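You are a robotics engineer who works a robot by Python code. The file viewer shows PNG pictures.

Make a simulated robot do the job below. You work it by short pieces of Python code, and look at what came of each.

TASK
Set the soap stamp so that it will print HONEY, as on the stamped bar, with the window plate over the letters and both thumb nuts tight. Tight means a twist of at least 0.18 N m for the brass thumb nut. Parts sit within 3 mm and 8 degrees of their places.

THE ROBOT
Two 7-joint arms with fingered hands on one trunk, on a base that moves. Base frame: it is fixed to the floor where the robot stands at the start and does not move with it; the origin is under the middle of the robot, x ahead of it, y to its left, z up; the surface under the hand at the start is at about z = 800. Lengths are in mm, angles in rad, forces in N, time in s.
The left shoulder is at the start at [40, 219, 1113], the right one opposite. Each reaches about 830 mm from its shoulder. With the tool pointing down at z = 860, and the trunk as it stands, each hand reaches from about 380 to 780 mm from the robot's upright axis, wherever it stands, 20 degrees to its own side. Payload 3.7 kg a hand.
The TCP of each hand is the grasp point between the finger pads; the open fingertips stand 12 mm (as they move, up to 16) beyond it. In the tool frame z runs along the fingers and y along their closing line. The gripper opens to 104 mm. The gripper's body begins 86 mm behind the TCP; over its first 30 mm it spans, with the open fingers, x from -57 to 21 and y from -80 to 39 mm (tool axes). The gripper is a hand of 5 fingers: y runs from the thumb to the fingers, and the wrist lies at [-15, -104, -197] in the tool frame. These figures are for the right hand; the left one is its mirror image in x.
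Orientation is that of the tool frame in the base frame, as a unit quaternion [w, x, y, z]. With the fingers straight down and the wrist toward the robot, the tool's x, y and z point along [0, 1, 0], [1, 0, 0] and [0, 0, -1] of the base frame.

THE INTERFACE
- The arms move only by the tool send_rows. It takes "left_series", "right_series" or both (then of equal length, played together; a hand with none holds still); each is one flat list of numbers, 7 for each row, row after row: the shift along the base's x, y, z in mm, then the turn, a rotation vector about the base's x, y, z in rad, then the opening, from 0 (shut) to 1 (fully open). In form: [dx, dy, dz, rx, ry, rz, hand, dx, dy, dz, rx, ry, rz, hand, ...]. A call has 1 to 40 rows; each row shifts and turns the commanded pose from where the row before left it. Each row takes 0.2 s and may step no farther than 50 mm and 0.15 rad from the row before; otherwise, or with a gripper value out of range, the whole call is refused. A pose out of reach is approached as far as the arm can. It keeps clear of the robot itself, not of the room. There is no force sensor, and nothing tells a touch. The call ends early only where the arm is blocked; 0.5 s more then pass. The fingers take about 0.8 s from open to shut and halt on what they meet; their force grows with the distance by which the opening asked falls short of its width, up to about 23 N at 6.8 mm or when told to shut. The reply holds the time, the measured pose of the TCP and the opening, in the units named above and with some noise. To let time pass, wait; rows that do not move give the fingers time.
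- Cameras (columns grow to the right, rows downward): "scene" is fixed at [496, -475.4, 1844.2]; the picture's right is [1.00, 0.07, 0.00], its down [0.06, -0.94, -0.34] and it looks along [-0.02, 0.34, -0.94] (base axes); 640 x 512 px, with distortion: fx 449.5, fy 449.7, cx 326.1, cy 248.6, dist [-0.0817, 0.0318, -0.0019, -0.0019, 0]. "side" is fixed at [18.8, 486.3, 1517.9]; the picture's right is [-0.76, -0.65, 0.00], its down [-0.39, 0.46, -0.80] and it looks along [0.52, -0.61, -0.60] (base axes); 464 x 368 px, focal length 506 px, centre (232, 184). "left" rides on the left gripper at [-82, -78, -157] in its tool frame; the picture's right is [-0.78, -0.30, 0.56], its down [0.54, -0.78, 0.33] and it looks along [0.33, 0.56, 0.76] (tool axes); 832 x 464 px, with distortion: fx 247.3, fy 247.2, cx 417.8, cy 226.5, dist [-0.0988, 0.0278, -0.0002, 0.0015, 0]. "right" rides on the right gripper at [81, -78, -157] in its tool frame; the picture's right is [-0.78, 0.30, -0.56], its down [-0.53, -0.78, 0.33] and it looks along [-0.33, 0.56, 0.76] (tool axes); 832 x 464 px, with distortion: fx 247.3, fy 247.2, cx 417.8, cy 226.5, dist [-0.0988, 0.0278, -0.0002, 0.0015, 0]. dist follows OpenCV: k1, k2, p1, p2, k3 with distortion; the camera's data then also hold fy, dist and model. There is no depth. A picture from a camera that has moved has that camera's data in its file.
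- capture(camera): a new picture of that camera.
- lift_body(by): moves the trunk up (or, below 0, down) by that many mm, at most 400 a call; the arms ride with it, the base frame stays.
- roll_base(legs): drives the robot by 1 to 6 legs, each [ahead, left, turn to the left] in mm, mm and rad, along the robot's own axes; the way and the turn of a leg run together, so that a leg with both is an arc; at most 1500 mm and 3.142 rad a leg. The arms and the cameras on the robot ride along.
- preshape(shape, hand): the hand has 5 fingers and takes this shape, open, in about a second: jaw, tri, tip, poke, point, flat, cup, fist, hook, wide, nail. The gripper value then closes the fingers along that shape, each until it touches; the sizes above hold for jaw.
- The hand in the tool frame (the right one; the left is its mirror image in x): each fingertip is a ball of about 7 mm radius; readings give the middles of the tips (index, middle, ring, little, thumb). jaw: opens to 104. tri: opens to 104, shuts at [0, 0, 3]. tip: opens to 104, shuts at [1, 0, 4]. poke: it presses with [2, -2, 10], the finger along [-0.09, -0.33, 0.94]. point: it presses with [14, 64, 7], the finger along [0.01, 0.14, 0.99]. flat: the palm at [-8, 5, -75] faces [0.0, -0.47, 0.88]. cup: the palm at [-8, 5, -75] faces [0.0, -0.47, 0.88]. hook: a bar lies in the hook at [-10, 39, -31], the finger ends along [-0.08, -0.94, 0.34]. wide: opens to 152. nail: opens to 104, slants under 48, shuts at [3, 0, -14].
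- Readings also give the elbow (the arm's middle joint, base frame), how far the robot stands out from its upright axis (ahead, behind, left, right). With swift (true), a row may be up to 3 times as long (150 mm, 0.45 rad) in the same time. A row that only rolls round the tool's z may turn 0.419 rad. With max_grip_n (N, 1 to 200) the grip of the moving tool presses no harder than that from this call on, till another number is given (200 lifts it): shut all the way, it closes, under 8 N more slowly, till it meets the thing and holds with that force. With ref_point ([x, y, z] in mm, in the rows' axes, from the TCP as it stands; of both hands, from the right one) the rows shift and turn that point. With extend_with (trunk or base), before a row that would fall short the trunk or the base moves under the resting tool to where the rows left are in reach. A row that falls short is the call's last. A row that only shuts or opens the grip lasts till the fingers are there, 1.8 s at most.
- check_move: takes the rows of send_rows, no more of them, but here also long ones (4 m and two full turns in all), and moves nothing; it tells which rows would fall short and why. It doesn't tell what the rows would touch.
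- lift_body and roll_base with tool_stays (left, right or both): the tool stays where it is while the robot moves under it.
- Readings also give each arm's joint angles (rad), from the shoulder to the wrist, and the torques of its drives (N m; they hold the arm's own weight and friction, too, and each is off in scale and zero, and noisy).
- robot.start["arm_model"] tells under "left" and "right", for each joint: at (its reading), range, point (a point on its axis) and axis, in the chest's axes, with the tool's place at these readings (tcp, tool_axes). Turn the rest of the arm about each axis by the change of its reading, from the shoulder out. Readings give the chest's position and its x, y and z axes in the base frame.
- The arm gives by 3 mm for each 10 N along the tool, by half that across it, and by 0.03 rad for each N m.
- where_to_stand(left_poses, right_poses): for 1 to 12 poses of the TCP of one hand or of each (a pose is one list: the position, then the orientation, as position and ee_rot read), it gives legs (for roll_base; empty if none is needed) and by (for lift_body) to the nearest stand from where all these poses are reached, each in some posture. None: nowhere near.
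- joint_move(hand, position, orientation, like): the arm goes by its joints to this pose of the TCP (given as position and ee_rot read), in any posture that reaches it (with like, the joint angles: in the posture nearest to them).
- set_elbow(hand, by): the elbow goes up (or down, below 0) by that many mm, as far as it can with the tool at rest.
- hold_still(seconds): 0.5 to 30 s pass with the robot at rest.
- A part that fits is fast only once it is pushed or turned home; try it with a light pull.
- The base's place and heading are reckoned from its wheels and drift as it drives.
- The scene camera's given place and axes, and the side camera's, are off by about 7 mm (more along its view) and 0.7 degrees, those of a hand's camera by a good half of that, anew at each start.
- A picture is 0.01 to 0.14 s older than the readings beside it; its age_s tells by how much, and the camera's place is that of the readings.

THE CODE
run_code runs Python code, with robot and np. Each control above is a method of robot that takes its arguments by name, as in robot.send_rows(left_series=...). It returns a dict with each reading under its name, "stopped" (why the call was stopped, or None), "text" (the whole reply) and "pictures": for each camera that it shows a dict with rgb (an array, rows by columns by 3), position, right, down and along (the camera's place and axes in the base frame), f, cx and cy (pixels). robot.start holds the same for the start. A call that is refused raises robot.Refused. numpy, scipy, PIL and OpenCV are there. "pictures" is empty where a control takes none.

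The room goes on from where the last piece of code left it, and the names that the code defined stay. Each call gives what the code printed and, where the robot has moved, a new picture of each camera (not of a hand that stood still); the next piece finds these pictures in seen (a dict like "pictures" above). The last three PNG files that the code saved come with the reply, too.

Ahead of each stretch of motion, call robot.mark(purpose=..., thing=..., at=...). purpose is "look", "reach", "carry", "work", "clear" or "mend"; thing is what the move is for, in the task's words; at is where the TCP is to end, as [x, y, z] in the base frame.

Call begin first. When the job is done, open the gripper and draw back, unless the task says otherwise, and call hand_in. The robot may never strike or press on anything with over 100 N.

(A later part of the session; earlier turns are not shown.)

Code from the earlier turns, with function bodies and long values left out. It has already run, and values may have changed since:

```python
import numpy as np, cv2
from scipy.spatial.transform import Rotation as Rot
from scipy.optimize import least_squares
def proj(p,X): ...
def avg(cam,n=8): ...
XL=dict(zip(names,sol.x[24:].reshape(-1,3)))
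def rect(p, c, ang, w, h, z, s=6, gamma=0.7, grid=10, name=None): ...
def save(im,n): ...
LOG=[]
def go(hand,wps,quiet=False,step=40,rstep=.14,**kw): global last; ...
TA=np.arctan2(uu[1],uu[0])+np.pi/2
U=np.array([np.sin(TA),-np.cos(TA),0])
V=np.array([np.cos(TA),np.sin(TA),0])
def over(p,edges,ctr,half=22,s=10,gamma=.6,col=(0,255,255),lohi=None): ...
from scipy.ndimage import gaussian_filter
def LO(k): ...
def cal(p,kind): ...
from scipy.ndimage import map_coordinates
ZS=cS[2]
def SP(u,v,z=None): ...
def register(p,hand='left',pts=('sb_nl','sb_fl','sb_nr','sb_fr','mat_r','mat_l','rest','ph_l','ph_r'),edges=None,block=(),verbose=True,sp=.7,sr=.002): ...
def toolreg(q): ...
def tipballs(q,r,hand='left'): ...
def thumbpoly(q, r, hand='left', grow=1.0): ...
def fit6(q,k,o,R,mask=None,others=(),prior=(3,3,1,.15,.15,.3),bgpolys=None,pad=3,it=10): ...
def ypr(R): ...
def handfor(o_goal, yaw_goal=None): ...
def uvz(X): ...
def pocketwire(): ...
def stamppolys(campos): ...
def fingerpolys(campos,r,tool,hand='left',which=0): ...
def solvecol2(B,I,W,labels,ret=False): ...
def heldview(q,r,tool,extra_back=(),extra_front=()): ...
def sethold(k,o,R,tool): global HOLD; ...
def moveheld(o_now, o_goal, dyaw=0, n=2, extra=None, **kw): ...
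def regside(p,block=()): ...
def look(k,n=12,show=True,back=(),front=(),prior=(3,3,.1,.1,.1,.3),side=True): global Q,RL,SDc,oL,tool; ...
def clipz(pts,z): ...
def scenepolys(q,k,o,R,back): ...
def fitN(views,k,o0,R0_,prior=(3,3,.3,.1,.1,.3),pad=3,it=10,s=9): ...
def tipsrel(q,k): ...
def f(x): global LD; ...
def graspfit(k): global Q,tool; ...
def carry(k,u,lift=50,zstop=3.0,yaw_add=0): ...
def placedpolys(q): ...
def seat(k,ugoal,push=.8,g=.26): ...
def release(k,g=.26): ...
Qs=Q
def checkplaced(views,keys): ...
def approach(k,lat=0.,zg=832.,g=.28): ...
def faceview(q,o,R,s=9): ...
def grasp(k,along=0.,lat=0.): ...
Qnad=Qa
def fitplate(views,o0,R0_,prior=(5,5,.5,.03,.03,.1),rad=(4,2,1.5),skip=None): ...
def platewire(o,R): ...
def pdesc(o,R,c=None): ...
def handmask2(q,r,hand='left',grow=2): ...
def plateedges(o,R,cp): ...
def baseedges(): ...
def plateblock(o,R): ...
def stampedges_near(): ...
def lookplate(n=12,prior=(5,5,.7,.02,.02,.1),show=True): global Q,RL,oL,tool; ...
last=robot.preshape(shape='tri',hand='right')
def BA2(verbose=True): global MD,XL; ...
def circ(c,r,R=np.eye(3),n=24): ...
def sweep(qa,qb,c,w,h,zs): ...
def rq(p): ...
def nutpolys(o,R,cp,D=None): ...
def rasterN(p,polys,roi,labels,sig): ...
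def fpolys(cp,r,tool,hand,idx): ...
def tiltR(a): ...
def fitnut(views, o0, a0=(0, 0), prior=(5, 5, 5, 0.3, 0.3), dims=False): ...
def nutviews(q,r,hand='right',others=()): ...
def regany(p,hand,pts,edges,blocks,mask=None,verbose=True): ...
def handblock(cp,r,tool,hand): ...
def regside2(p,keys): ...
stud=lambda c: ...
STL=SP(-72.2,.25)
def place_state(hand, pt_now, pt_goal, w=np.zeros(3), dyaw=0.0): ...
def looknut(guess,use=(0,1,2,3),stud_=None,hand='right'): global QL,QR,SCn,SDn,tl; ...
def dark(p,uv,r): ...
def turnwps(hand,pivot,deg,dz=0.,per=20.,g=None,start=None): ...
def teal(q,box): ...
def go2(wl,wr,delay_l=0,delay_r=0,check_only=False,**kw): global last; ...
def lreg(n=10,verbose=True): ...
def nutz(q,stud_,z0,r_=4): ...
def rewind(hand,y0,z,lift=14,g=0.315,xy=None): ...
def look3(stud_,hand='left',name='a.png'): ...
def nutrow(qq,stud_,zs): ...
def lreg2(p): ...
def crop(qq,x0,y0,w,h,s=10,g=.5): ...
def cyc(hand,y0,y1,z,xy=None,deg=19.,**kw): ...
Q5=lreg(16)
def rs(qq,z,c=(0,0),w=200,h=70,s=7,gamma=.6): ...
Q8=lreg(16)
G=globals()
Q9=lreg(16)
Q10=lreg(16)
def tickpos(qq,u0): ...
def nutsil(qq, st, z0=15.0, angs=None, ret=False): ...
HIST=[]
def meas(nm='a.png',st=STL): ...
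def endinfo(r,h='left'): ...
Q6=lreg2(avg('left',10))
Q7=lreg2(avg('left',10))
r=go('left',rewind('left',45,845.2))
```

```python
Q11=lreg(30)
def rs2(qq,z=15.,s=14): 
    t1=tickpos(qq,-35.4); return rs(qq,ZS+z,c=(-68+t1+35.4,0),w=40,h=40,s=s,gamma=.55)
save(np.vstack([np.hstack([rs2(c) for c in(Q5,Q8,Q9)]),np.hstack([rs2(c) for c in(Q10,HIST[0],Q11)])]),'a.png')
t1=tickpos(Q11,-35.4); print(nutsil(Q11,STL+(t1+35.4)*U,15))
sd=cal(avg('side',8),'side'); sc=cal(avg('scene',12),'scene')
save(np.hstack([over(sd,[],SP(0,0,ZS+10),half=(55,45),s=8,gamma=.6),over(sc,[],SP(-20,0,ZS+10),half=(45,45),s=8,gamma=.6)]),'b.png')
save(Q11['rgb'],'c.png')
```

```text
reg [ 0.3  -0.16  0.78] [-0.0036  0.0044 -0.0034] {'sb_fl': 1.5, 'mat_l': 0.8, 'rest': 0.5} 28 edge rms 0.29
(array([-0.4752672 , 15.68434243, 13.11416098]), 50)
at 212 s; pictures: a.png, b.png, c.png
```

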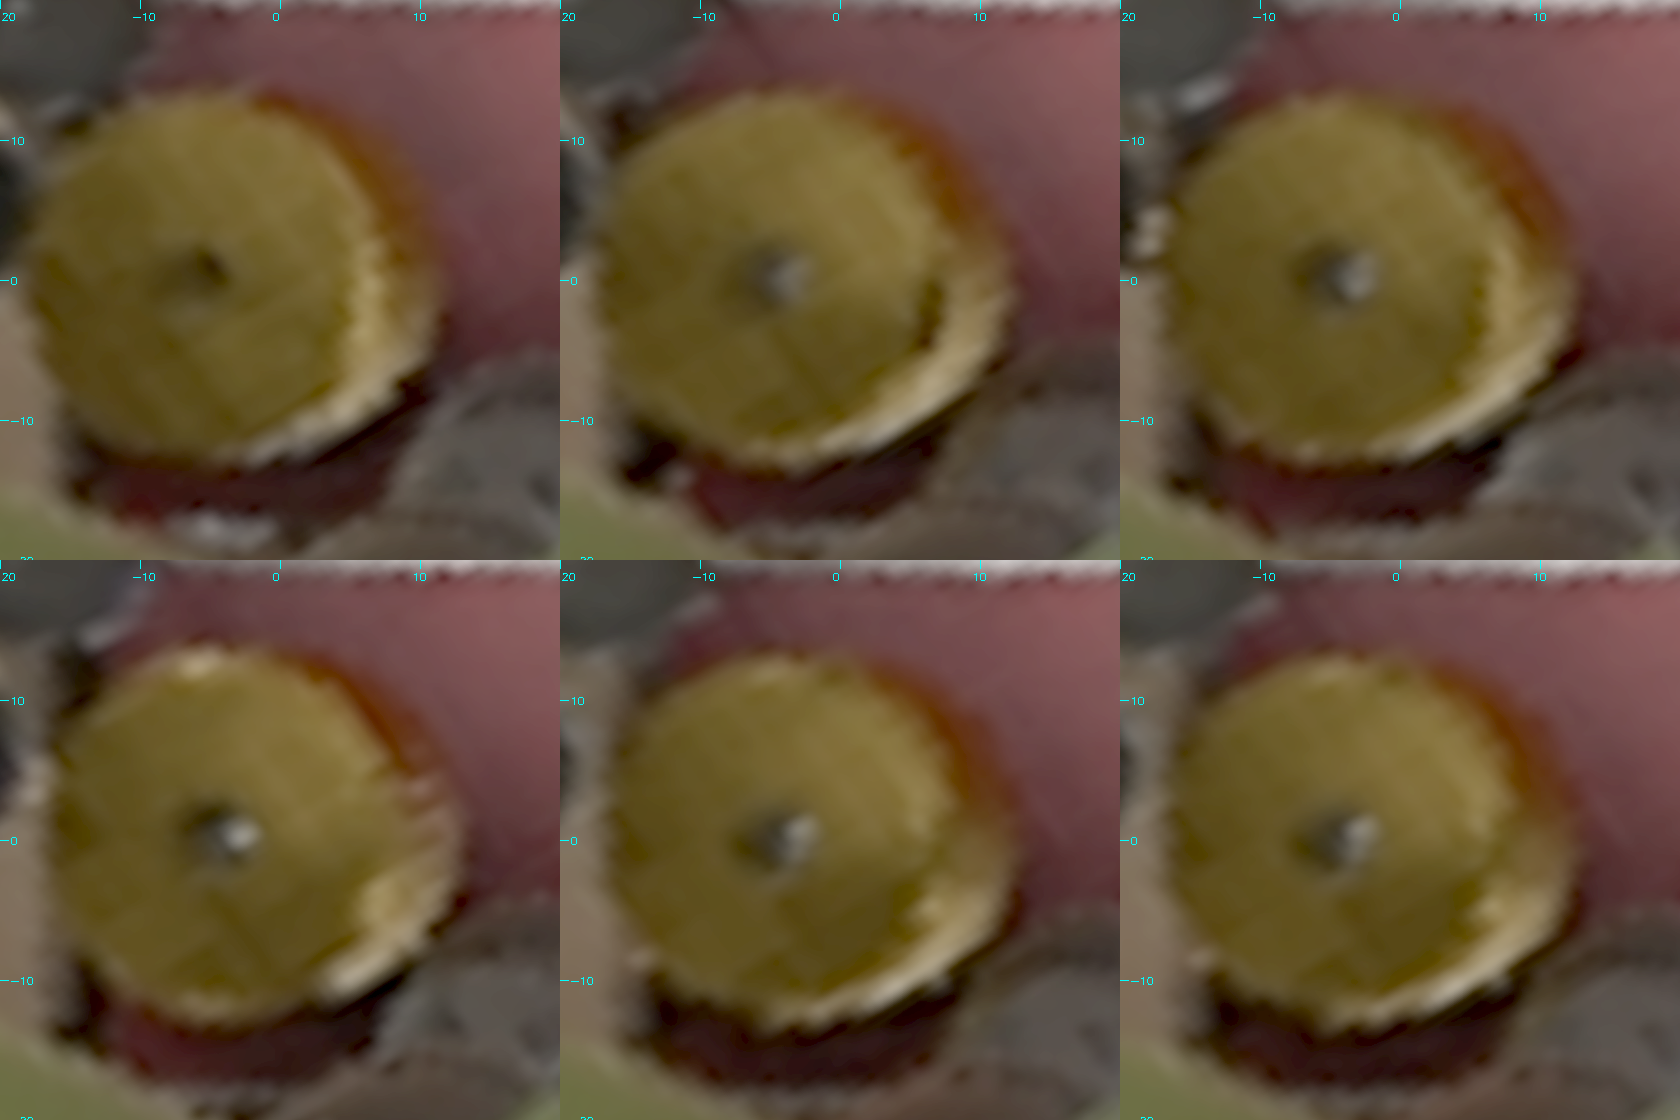

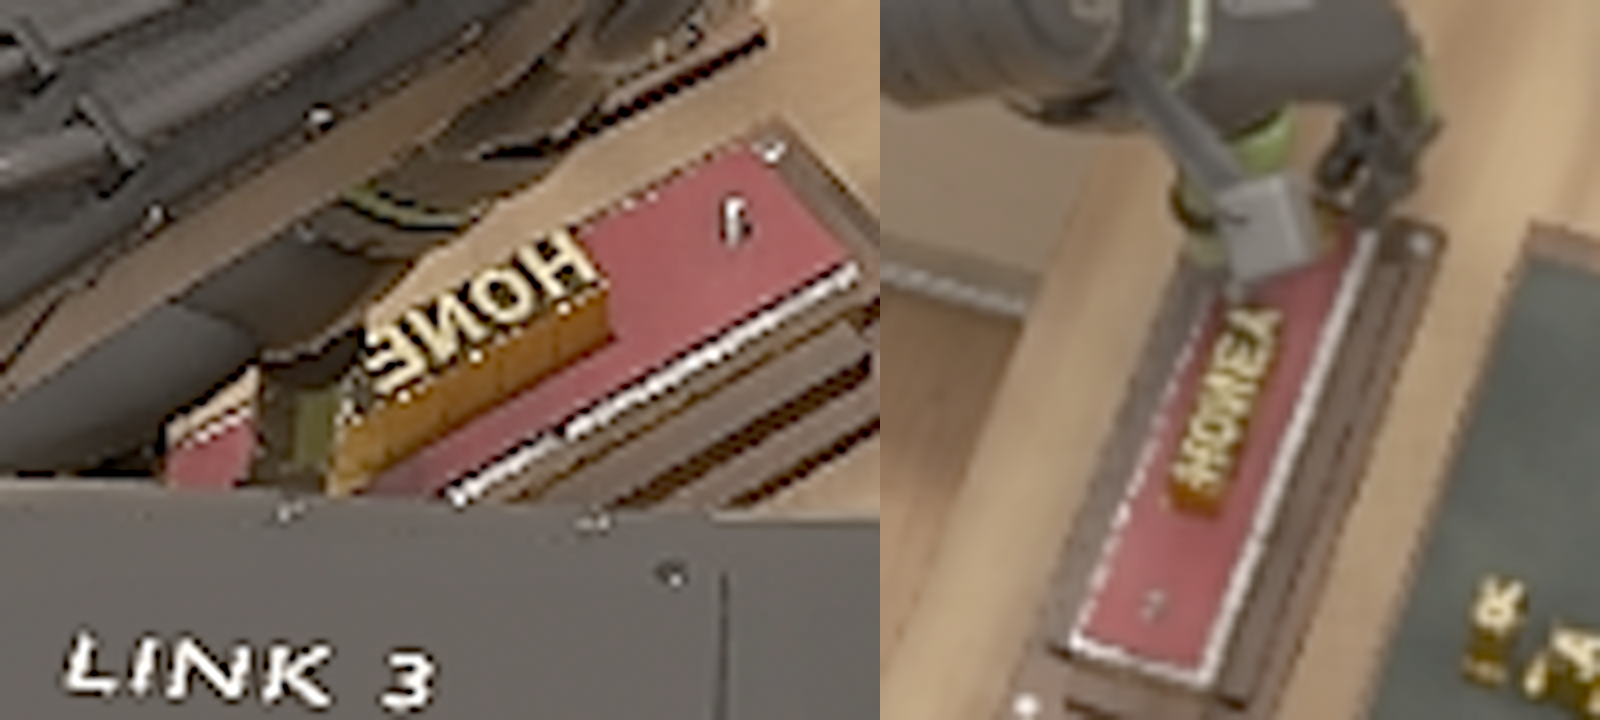

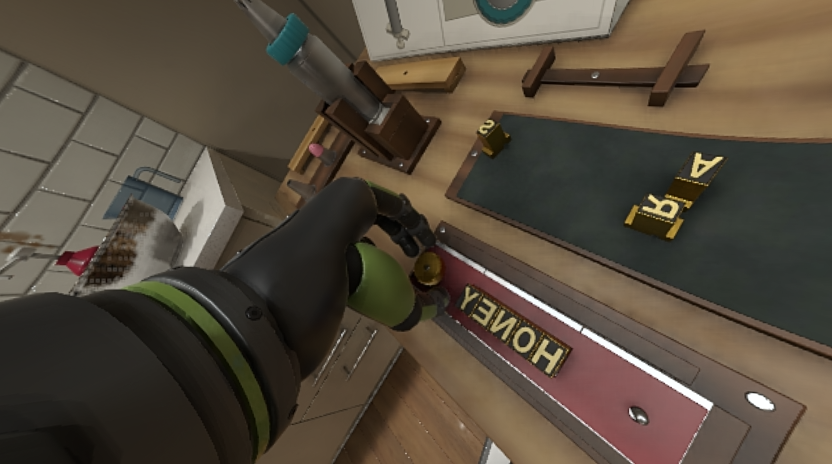

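```python
print({k:np.round(v,1) for k,v in XL.items()})
def sw(a,b,c,w=60,h=80,zs=np.arange(792,806,.5)):
    out=[]
    for z in zs:
        A,B=[rect(q_,c,0.,h,w,z,s=2,gamma=1,grid=0).astype(np.float32).sum(2) for q_ in(a,b)]
        A,B=[gaussian_filter(np.log(I+5),1.5)-gaussian_filter(np.log(I+5),7) for I in(A,B)]; A=A[10:-10,10:-10];B=B[10:-10,10:-10]
        out.append((A*B).sum()/np.sqrt((A*A).sum()*(B*B).sum()))
    out=np.array(out); return zs[out.argmax()],out.max().round(2)
for nm in('Qs','Qr','Qa','Qnad','Qp','Q11','Q2','Q7','QL','Qk'):
    ims=rect(G[nm],(560,120),0.,500,400,799,s=1.1,grid=0); G['_t'+nm]=ims
save(np.vstack([np.hstack([G['_t'+n] for n in ns]) for ns in(('Qs','Qr','Qa'),('Qnad','Qp','Q11'),('Q2','Q7','QL'))]),'a.png')
```

```text
{'sb_nl': array([438.1, 249.4, 805. ]), 'sb_fl': array([504.5, 233.2, 805. ]), 'sb_nr': array([389.3,  46.8, 805. ]), 'sb_fr': array([455.4,  30.6, 805. ]), 'mat_r': array([535.9,  -3.6, 804.6]), 'mat_l': array([591.5, 226.8, 804.5]), 'rest': array([676.1, 130.7, 801.5]), 'ph_l': array([693.9, 201. , 818.1]), 'ph_r': array([659.9,  60.6, 818.1]), 'rail_n': array([ 381.9, -349.5,  805.4]), 'rail_f': array([ 611.7, -404.6,  805.4]), 'st1': array([ 446.9, -218. ,  804.7]), 'st2': array([ 612.3, -257. ,  806.1]), 'orange': array([ 541.1, -387.8,  831.5]), 'nut1': array([ 684.7, -423. ,  808.1]), 'nut2': array([ 693.3, -491.4,  808.1]), 'm_fl': array([638.7, 208.5, 793.7]), 'm_nl': array([542.4, 229.5, 808.8]), 't_fl': array([490.2, 222.1, 827.1]), 't_fr': array([447.4,  46.6, 827.1]), 't_nl': array([445.8, 232.5, 827.1]), 't_nr': array([403.7,  57.4, 827.1])}
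at 212 s; pictures: a.png
```

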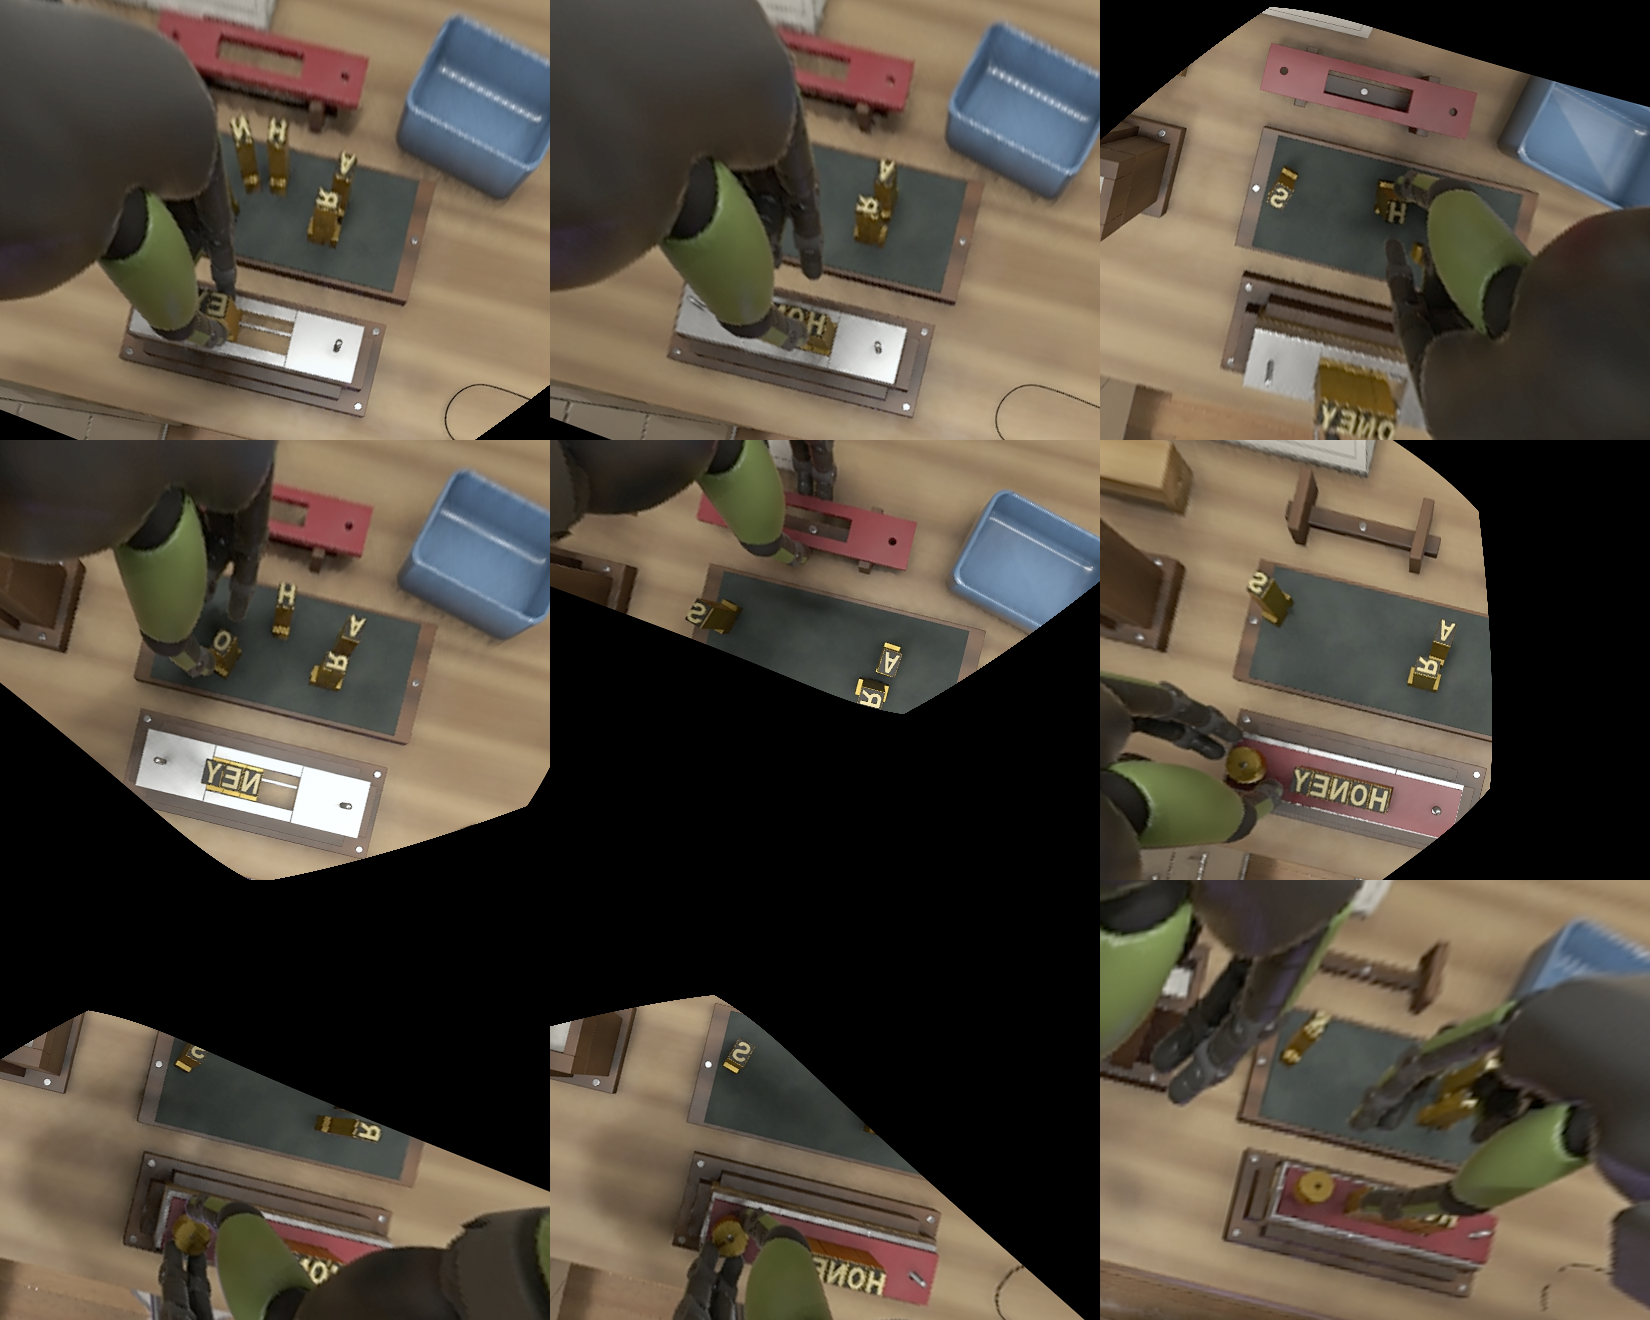

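```python
zs=np.arange(788,808,.5)
for a,b,c in(('Qnad','Q2',(490,315)),('Qnad','Qa',(540,280)),('Q11','Q2',(560,275)),('Q11','Q7',(555,275)),('Qs','Qp',(640,-10)),('Qr','Qp',(640,-10)),('Qa','Q11',(670,255)),('Qs','Qnad',(470,-30)),('QL','Q7',(450,320)),('QL','Q2',(450,320))):
    print(a,b,sweep(G[a],G[b],c,50,70,zs))
# board wall thickness from Qs and Qr
ims=[rect(G[n],(520,60),TA,70,40,804.6,s=12,gamma=.7) for n in('Qs','Qnad')]
save(np.hstack(ims),'a.png'); print(Qs['position'],Qnad['position'])
```

```text
Qnad Q2 (np.float64(807.5), np.float64(-0.12))
Qnad Qa (np.float64(797.5), np.float64(0.86))
Q11 Q2 (np.float64(795.0), np.float64(0.72))
Q11 Q7 (np.float64(795.0), np.float64(0.65))
Qs Qp (np.float64(802.0), np.float64(0.27))
Qr Qp (np.float64(803.5), np.float64(0.32))
Qa Q11 (np.float64(798.5), np.float64(0.94))
Qs Qnad (np.float64(797.0), np.float64(0.99))
QL Q7 (np.float64(799.5), np.float64(0.86))
QL Q2 (np.float64(804.0), np.float64(0.79))
[ 354.23955258   99.52337856 1005.00953428] [ 442.12626842  138.57613986 1011.39339672]
at 212 s; pictures: a.png
```

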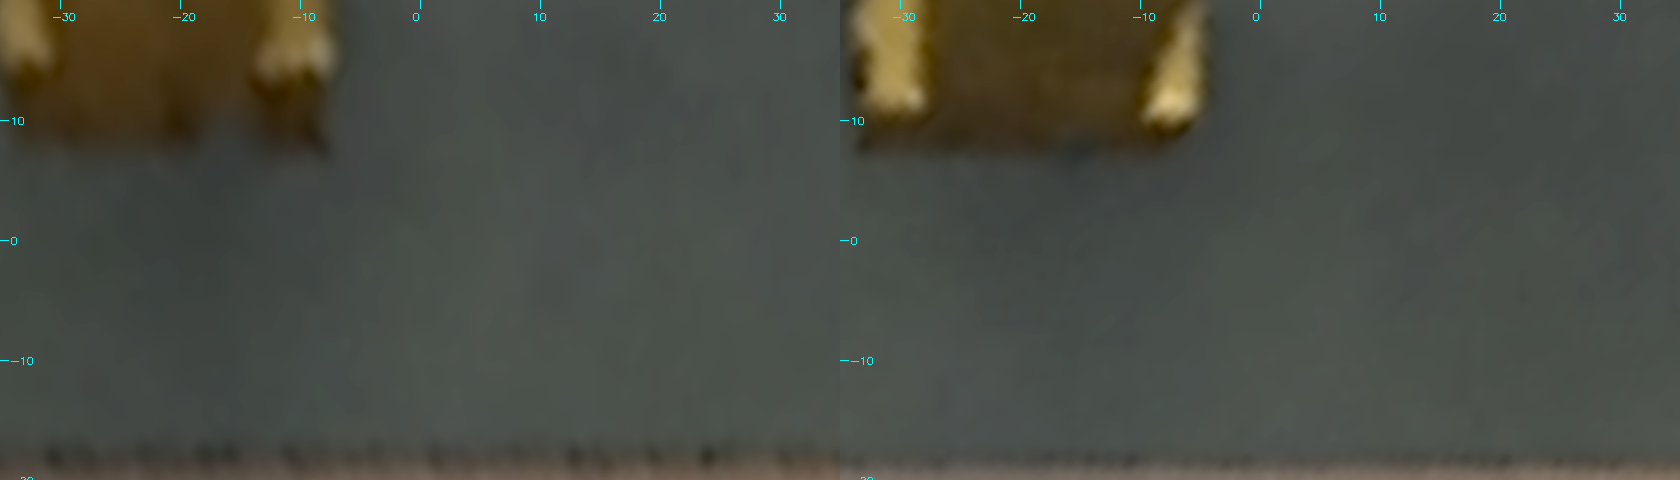

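```python
r=go('left',[dict(g=0,n=1)],max_grip_n=15); endinfo(r); print(r['left_joint angles'])
QA=lreg(12,verbose=False)
r=go('left',[dict(yaw=5,n=4)]); endinfo(r); print(r['left_joint angles'])
QB=cal(avg('left',12),'left'); QB['hand']='left'
save(np.hstack([crop(qq,400,225,85,95) for qq in(QA,QB)]),'c.png')
```

```text
left t 213.8 cmd [464.9 210.3 845.2] 45.0 err [-1.6 -0.3  1.5] [ 0.     0.    -0.007] w 19.9 stop None
  end [-72.26  -0.47  19.58] [10.34, -0.32, 4.88, -0.84, -0.48, -0.66, -0.02] [[-8.1, 16.1, 5.3], [9.0, 16.9, 3.2], [0.0, -16.9, 3.2]]
[1.735, 0.778, -1.939, 2.292, 1.009, -1.738, 2.309]
left t 215.1 cmd [464.9 210.3 845.2] 5.0 err [-2.   2.   0.2] [ 0.002 -0.004 -0.004] w 19.3 stop None
  end [-74.4   -1.4   18.28] [7.98, -2.23, 5.97, 0.38, -0.88, 1.11, -0.09] [[-10.0, 17.6, 4.0], [10.3, 14.0, 3.7], [-4.0, -16.9, 1.7]]
[1.801, 1.052, -2.049, 2.398, 0.763, -1.269, 1.618]
at 215 s; pictures: scene, left, side, c.png
```

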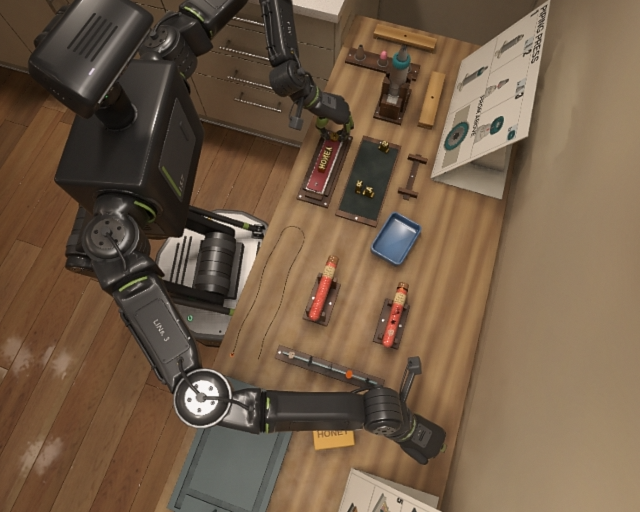

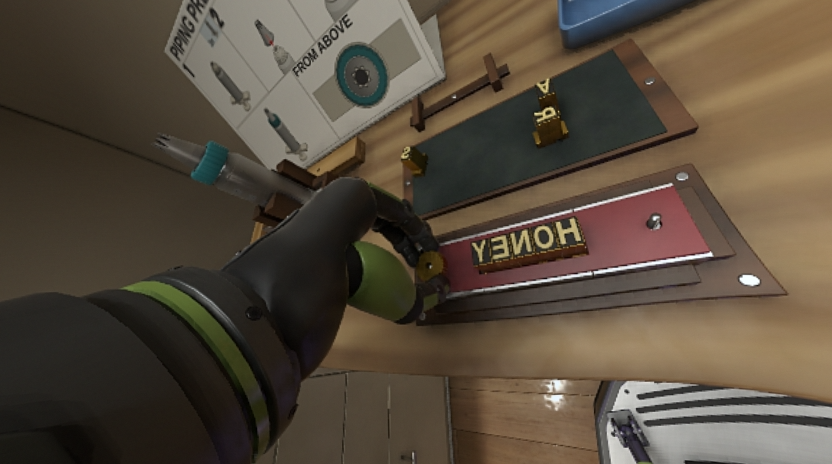

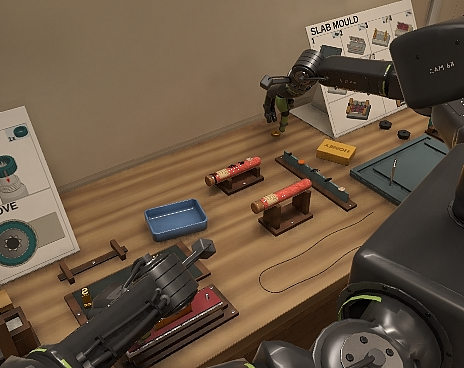

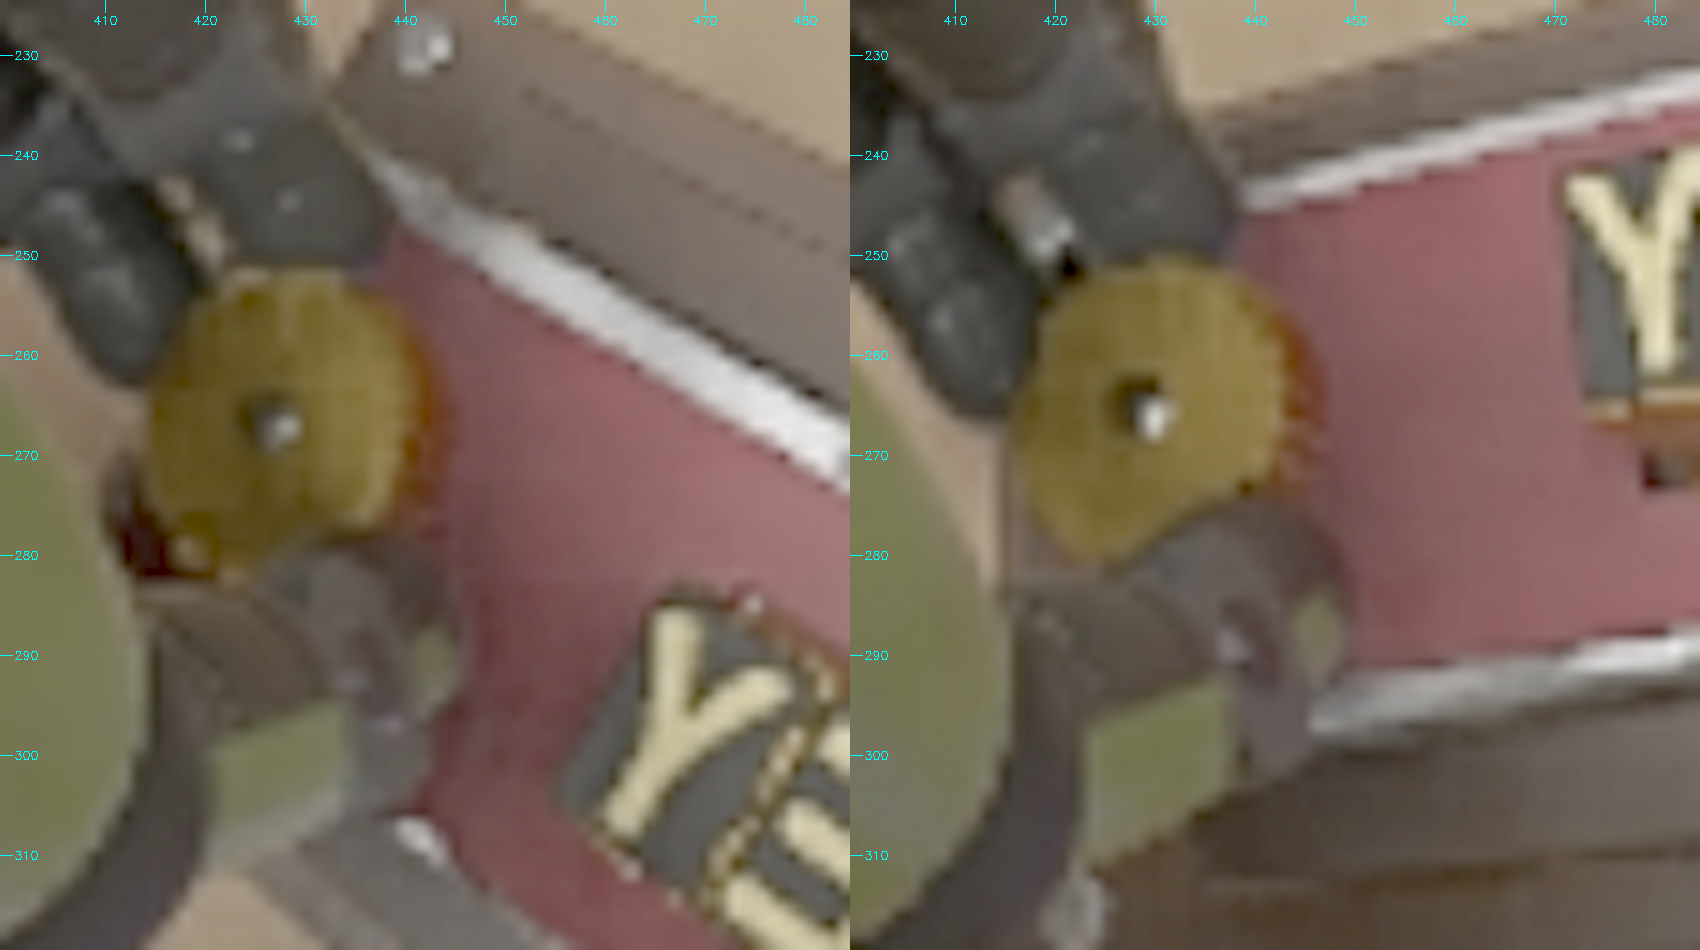

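```python
r1=robot.capture(camera='left'); print([k for k in r1], r1['text'][:600]); print([k for k in r1['pictures']['left']])
r2=robot.check_move(left_series=[0,0,0,0,0,0,0]); print([k for k in r2], r2['text'][:600])
print(last['text'])
print(robot.start['text'][:3000])
```

```text
['stopped', 'text', 'taken', 'pictures'] taken
['position', 'right', 'down', 'along', 'f', 'cx', 'cy', 'fy', 'dist', 'model', 'age_s', 'rgb']
['stopped', 'text', 'every row is in reach', 'left fingertips at the last pose, as now bent (base frame)', 'pictures'] every row is in reach
left fingertips at the last pose, as now bent (base frame): [[481.0, 202.0, 841.0], [476.0, 221.0, 842.0], [456.0, 234.0, 910.0], [454.0, 246.0, 915.0], [447.0, 205.0, 843.0]]
t: 215.1
left_position: [462.9, 212.3, 845.4]
left_ee_rot: [0.001, 0.677, 0.736, 0.002]
left_gripper_width: 19.3
left_shape: tri
left_fingertips: [[-10.0, 17.6, 4.0], [10.3, 14.0, 3.7], [25.1, -4.4, -65.1], [37.6, -5.4, -70.1], [-4.0, -16.9, 1.7]]
left_joint angles: [1.801, 1.052, -2.049, 2.398, 0.763, -1.269, 1.618]
left_joint torques: [7.98, -2.23, 5.97, 0.38, -0.88, 1.11, -0.09]
left_elbow: [273.6, 484.9, 1123.9]
right_position: [691.3, -491.5, 839.5]
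right_ee_rot: [-0.001, 0.843, 0.538, 0.001]
right_gripper_width: 37.2
right_shape: tri
right_fingertips: [[8.8, 25.5, 4.7], [-8.0, 25.5, 4.3], [-24.9, -6.3, -56.6], [-35.8, -8.1, -62.1], [-0.5, -26.0, 3.4]]
right_joint angles: [1.463, 0.955, -1.581, 1.04, -1.96, 0.913, -2.468]
right_joint torques: [15.11, 2.06, 5.74, 0.36, -0.49, -0.59, -0.03]
right_elbow: [300.4, -465.4, 1070.1]
left joints allow a turn about the tool's z of: [4.189, -1.571]
trunk travel left (down, up): [-328.0, 144.0]
robot x, y, heading: [59.6, 5.1, -0.001]
stands out: [689.0, 384.0, 555.0, 557.0]
chest position: [61.1, 1.1, 1092.9]
chest axes: [[1.0, -0.0006, -0.0012], [0.0006, 1.0, -0.0002], [0.0012, 0.0002, 1.0]]
t: 0.0
left_position: [565.7, 192.6, 1120.5]
left_ee_rot: [-0.001, 0.706, 0.708, -0.001]
left_gripper_width: 103.9
left_shape: jaw
left_fingertips: [[-5.8, 57.8, 2.5], [10.6, 59.0, 4.0], [27.4, 59.9, 0.2], [42.6, 57.2, -19.8], [0.3, -58.5, 2.1]]
left_joint angles: [1.705, 0.642, -1.073, 1.541, 1.157, -1.717, 0.768]
left_joint torques: [13.39, -0.15, 6.1, -0.46, -0.58, 0.59, 0.02]
left_elbow: [301.8, 394.3, 1157.3]
right_position: [493.7, -257.6, 1126.4]
right_ee_rot: [-0.001, 0.707, 0.707, -0.001]
right_gripper_width: 103.7
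right_shape: jaw
right_fingertips: [[5.8, 57.9, 3.3], [-10.5, 59.0, 4.2], [-28.4, 59.2, 0.0], [-42.8, 57.4, -18.7], [0.6, -58.3, 1.7]]
right_joint angles: [1.578, 0.853, -0.826, 1.805, -1.927, 1.873, -2.4]
right_joint torques: [12.37, 0.66, 5.77, -0.26, -0.59, -0.68, -0.01]
right_elbow: [257.3, -447.5, 1127.5]
trunk travel left (down, up): [-350.0, 121.0]
robot x, y, heading: [-1.3, 2.4, -0.001]
stands out: [641.0, 373.0, 473.0, 528.0]
chest position: [2.8, -0.4, 1112.5]
chest axes: [[1.0, 0.0, -0.0023], [0.0, 1.0, 0.0004], [0.0023, -0.0004, 1.0]]
at 215 s; pictures: scene, side
```

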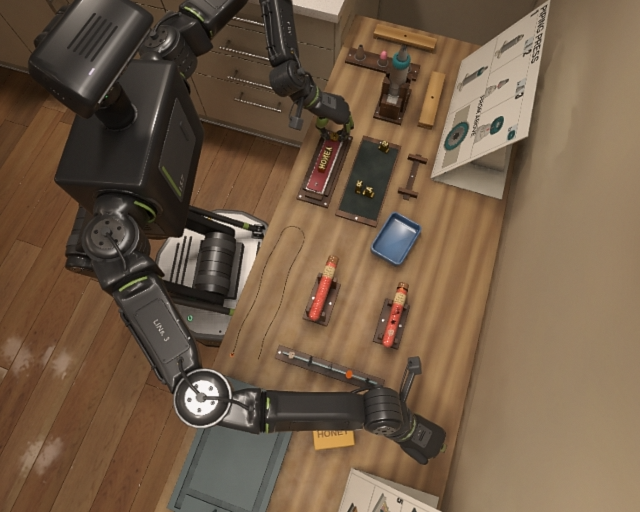

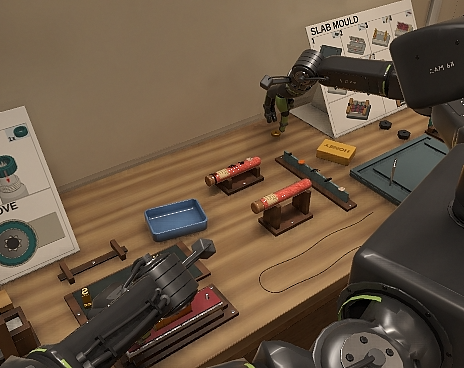

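```python
r=go('left',[dict(yaw=-215,n=14)]); endinfo(r); print(r['left_joint angles'],r['chest position'])
Q6=lreg2(avg('left',12))
sc=cal(avg('scene',10),'scene')
save(np.hstack([crop(qq,400,225,85,95) for qq in(Q7,Q6)]),'c.png')
save(over(sc,[],SP(-20,0,ZS+10),half=(45,50),s=9,gamma=.6),'b.png')
```

```text
left t 218.3 cmd [464.9 210.3 845.2] -215.0 err [-6.4 -8.   1.4] [-0.017  0.016  0.002] w 12.3 stop None
  end [-63.64  -3.33  19.48] [14.12, 3.57, 3.3, -4.73, -2.86, -1.84, 0.36] [[-8.1, 14.9, 4.1], [8.4, 6.4, 0.0], [4.2, -11.0, 1.5]]
[1.719, 0.557, -1.923, 1.634, 1.969, -1.874, -2.717] [61.0, -2.2, 1087.9]
reg [ 0.08 -0.47  0.53] [-0.     -0.     -0.0023] {'sb_fl': 1.0, 'sb_fr': 0.2, 'mat_l': 1.8} 8 edge rms 0.61
at 218 s; pictures: scene, left, side, c.png, b.png
```

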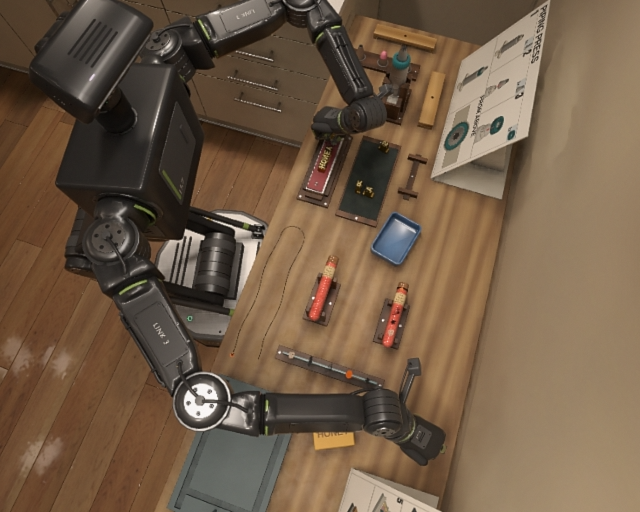

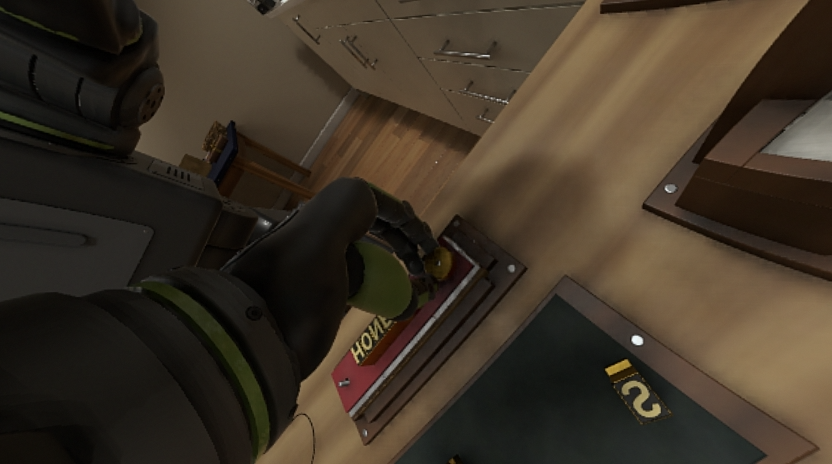

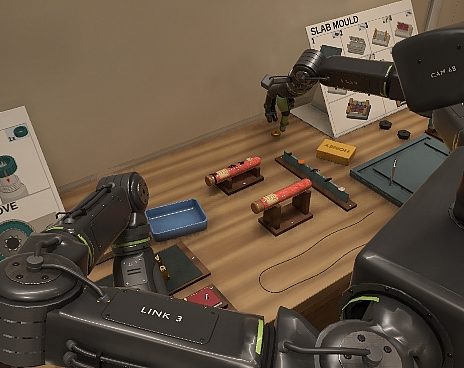

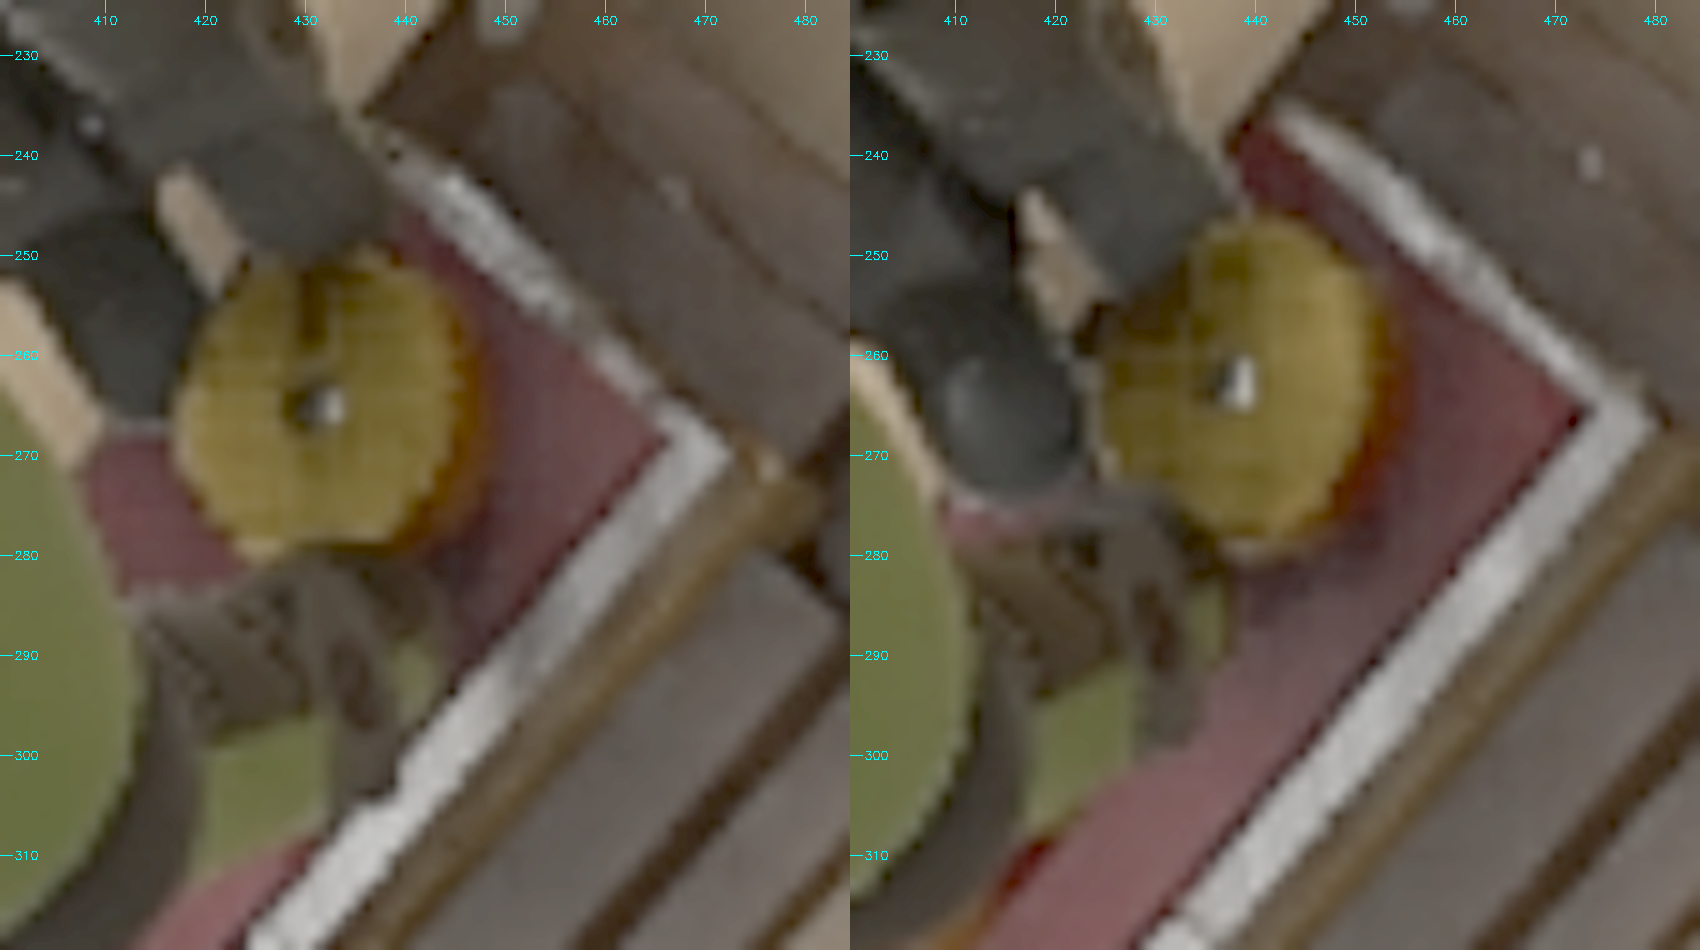

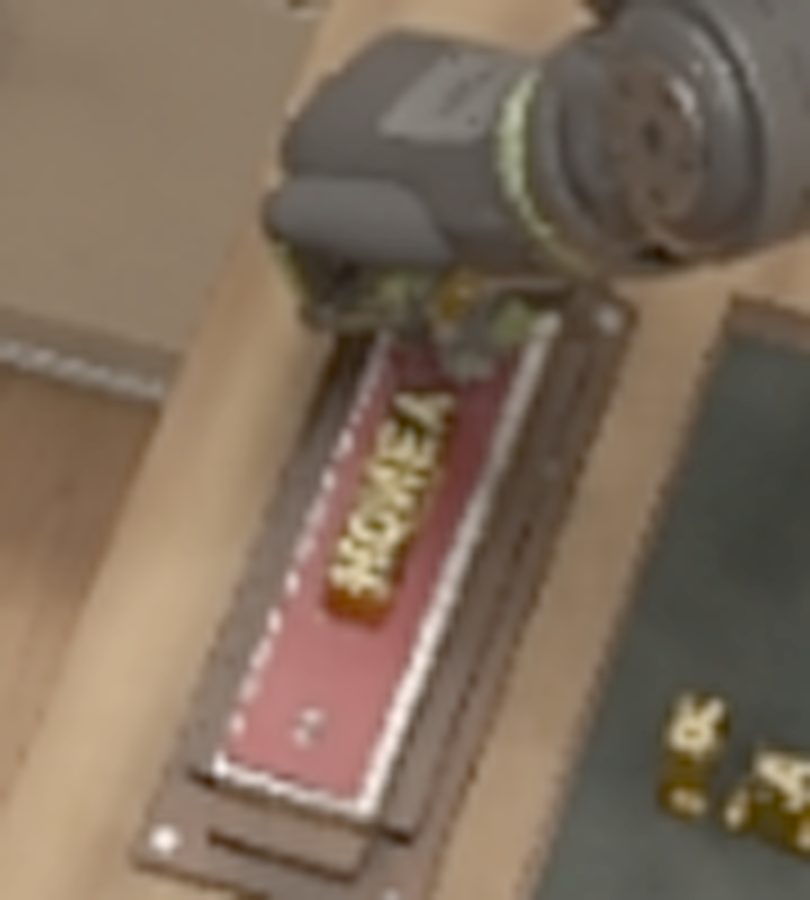

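```python
def jac(hand,r):
    m=robot.start['arm_model'][hand]; q=np.array(r[hand+'_joint angles'])-np.array(m['at']); P=np.array(m['point'],float); A=np.array(m['axis'],float); tcp=np.array(m['tcp'],float)
    for i in range(7):
        R_=Rot.from_rotvec(A[i]*q[i]).as_matrix(); P[i+1:]=(P[i+1:]-P[i])@R_.T+P[i]; A[i+1:]=A[i+1:]@R_.T; tcp=R_@(tcp-P[i])+P[i]
    return P,A,tcp
def JT(hand,r,pt):
    P,A,tcp=jac(hand,r); c=tcp+(pt-np.array(r[hand+'_position']))
    return np.c_[np.cross(A,(c-P)/1000),A]   # tau = JT @ [F,T] (wrench the arm exerts)
ends=[r_ for h,c,r_ in LOG if h=='left' and c['yaw']==-215]
base=np.mean([e['left_joint torques'] for e in ends[2:5]],0)
for e in ends:
    J=JT('left',e,STL+[0,0,12]); d=np.array(e['left_joint torques'])-base; sg=np.array([.6,.6,.5,.4,.2,.15,.04])
    A_=J[:,[0,1,2,5]]/sg[:,None]; x=np.linalg.lstsq(A_,d/sg,rcond=None)[0]; print(e['t'],x.round(2),np.sqrt(np.diag(np.linalg.inv(A_.T@A_))).round(2),e['left_gripper_width'])
```

```text
146.6 [-5.98 -1.29 -0.42  0.02] [0.73 0.67 1.08 0.06] 22.9
155.2 [-1.26 -2.83  0.59  0.06] [0.72 0.66 1.08 0.06] 22.0
163.8 [-0.98 -0.29 -1.07  0.04] [0.72 0.67 1.08 0.06] 16.8
172.6 [-0.58 -0.48  0.94  0.05] [0.72 0.66 1.08 0.06] 19.8
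181.5 [ 1.56  0.77  0.14 -0.09] [0.72 0.66 1.08 0.06] 18.5
190.6 [-0.22 -0.37  2.23 -0.  ] [0.74 0.67 1.08 0.06] 18.9
199.5 [ 2.65  0.28 -1.92 -0.04] [0.74 0.67 1.08 0.06] 17.3
208.0 [ 2.28  2.04 -1.8  -0.03] [0.74 0.67 1.08 0.06] 17.6
218.3 [ 8.84 10.51 -0.8  -0.2 ] [0.74 0.67 1.08 0.06] 12.3
at 218 s; pictures: none, as the robot has not moved
```

```python
robot.mark(purpose='work',thing='brass thumb nut',at=[464.9,210.3,845.2])
r=go('left',[dict(g=0.33,n=1)]); endinfo(r); BASE215=[r]
r=go('left',[dict(yaw=-158,n=4)]); endinfo(r); print(r['chest position'])
qq=cal(avg('left',12),'left'); qq['hand']='left'
sc=cal(avg('scene',10),'scene')
save(np.hstack([crop(qq,390,215,105,105,s=8),over(sc,[],SP(-20,0,ZS+10),half=(45,42),s=10,gamma=.6)]),'c.png')
```

```text
left t 219.6 cmd [464.9 210.3 845.2] -215.0 err [-2.8  0.  -0.6] [-0.002 -0.001  0.   ] w 35.1 stop None
  end [-72.27  -1.71  17.48] [13.72, 0.02, 5.72, -1.0, 0.13, -0.72, 0.05] [[-9.0, 24.4, 4.0], [7.6, 25.1, 4.1], [-0.1, -25.3, 3.1]]
left t 220.9 cmd [464.9 210.3 845.2] -158.0 err [-1.3  0.2  0.5] [ 0.002 -0.001 -0.001] w 35.1 stop None
  end [-72.81  -0.3   18.58] [12.87, 0.51, 6.19, -0.62, 0.45, -0.27, 0.02] [[-8.8, 23.8, 4.2], [7.6, 25.1, 4.1], [-0.1, -25.3, 3.1]]
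[61.1, 0.5, 1096.3]
at 221 s; pictures: scene, left, side, c.png
```

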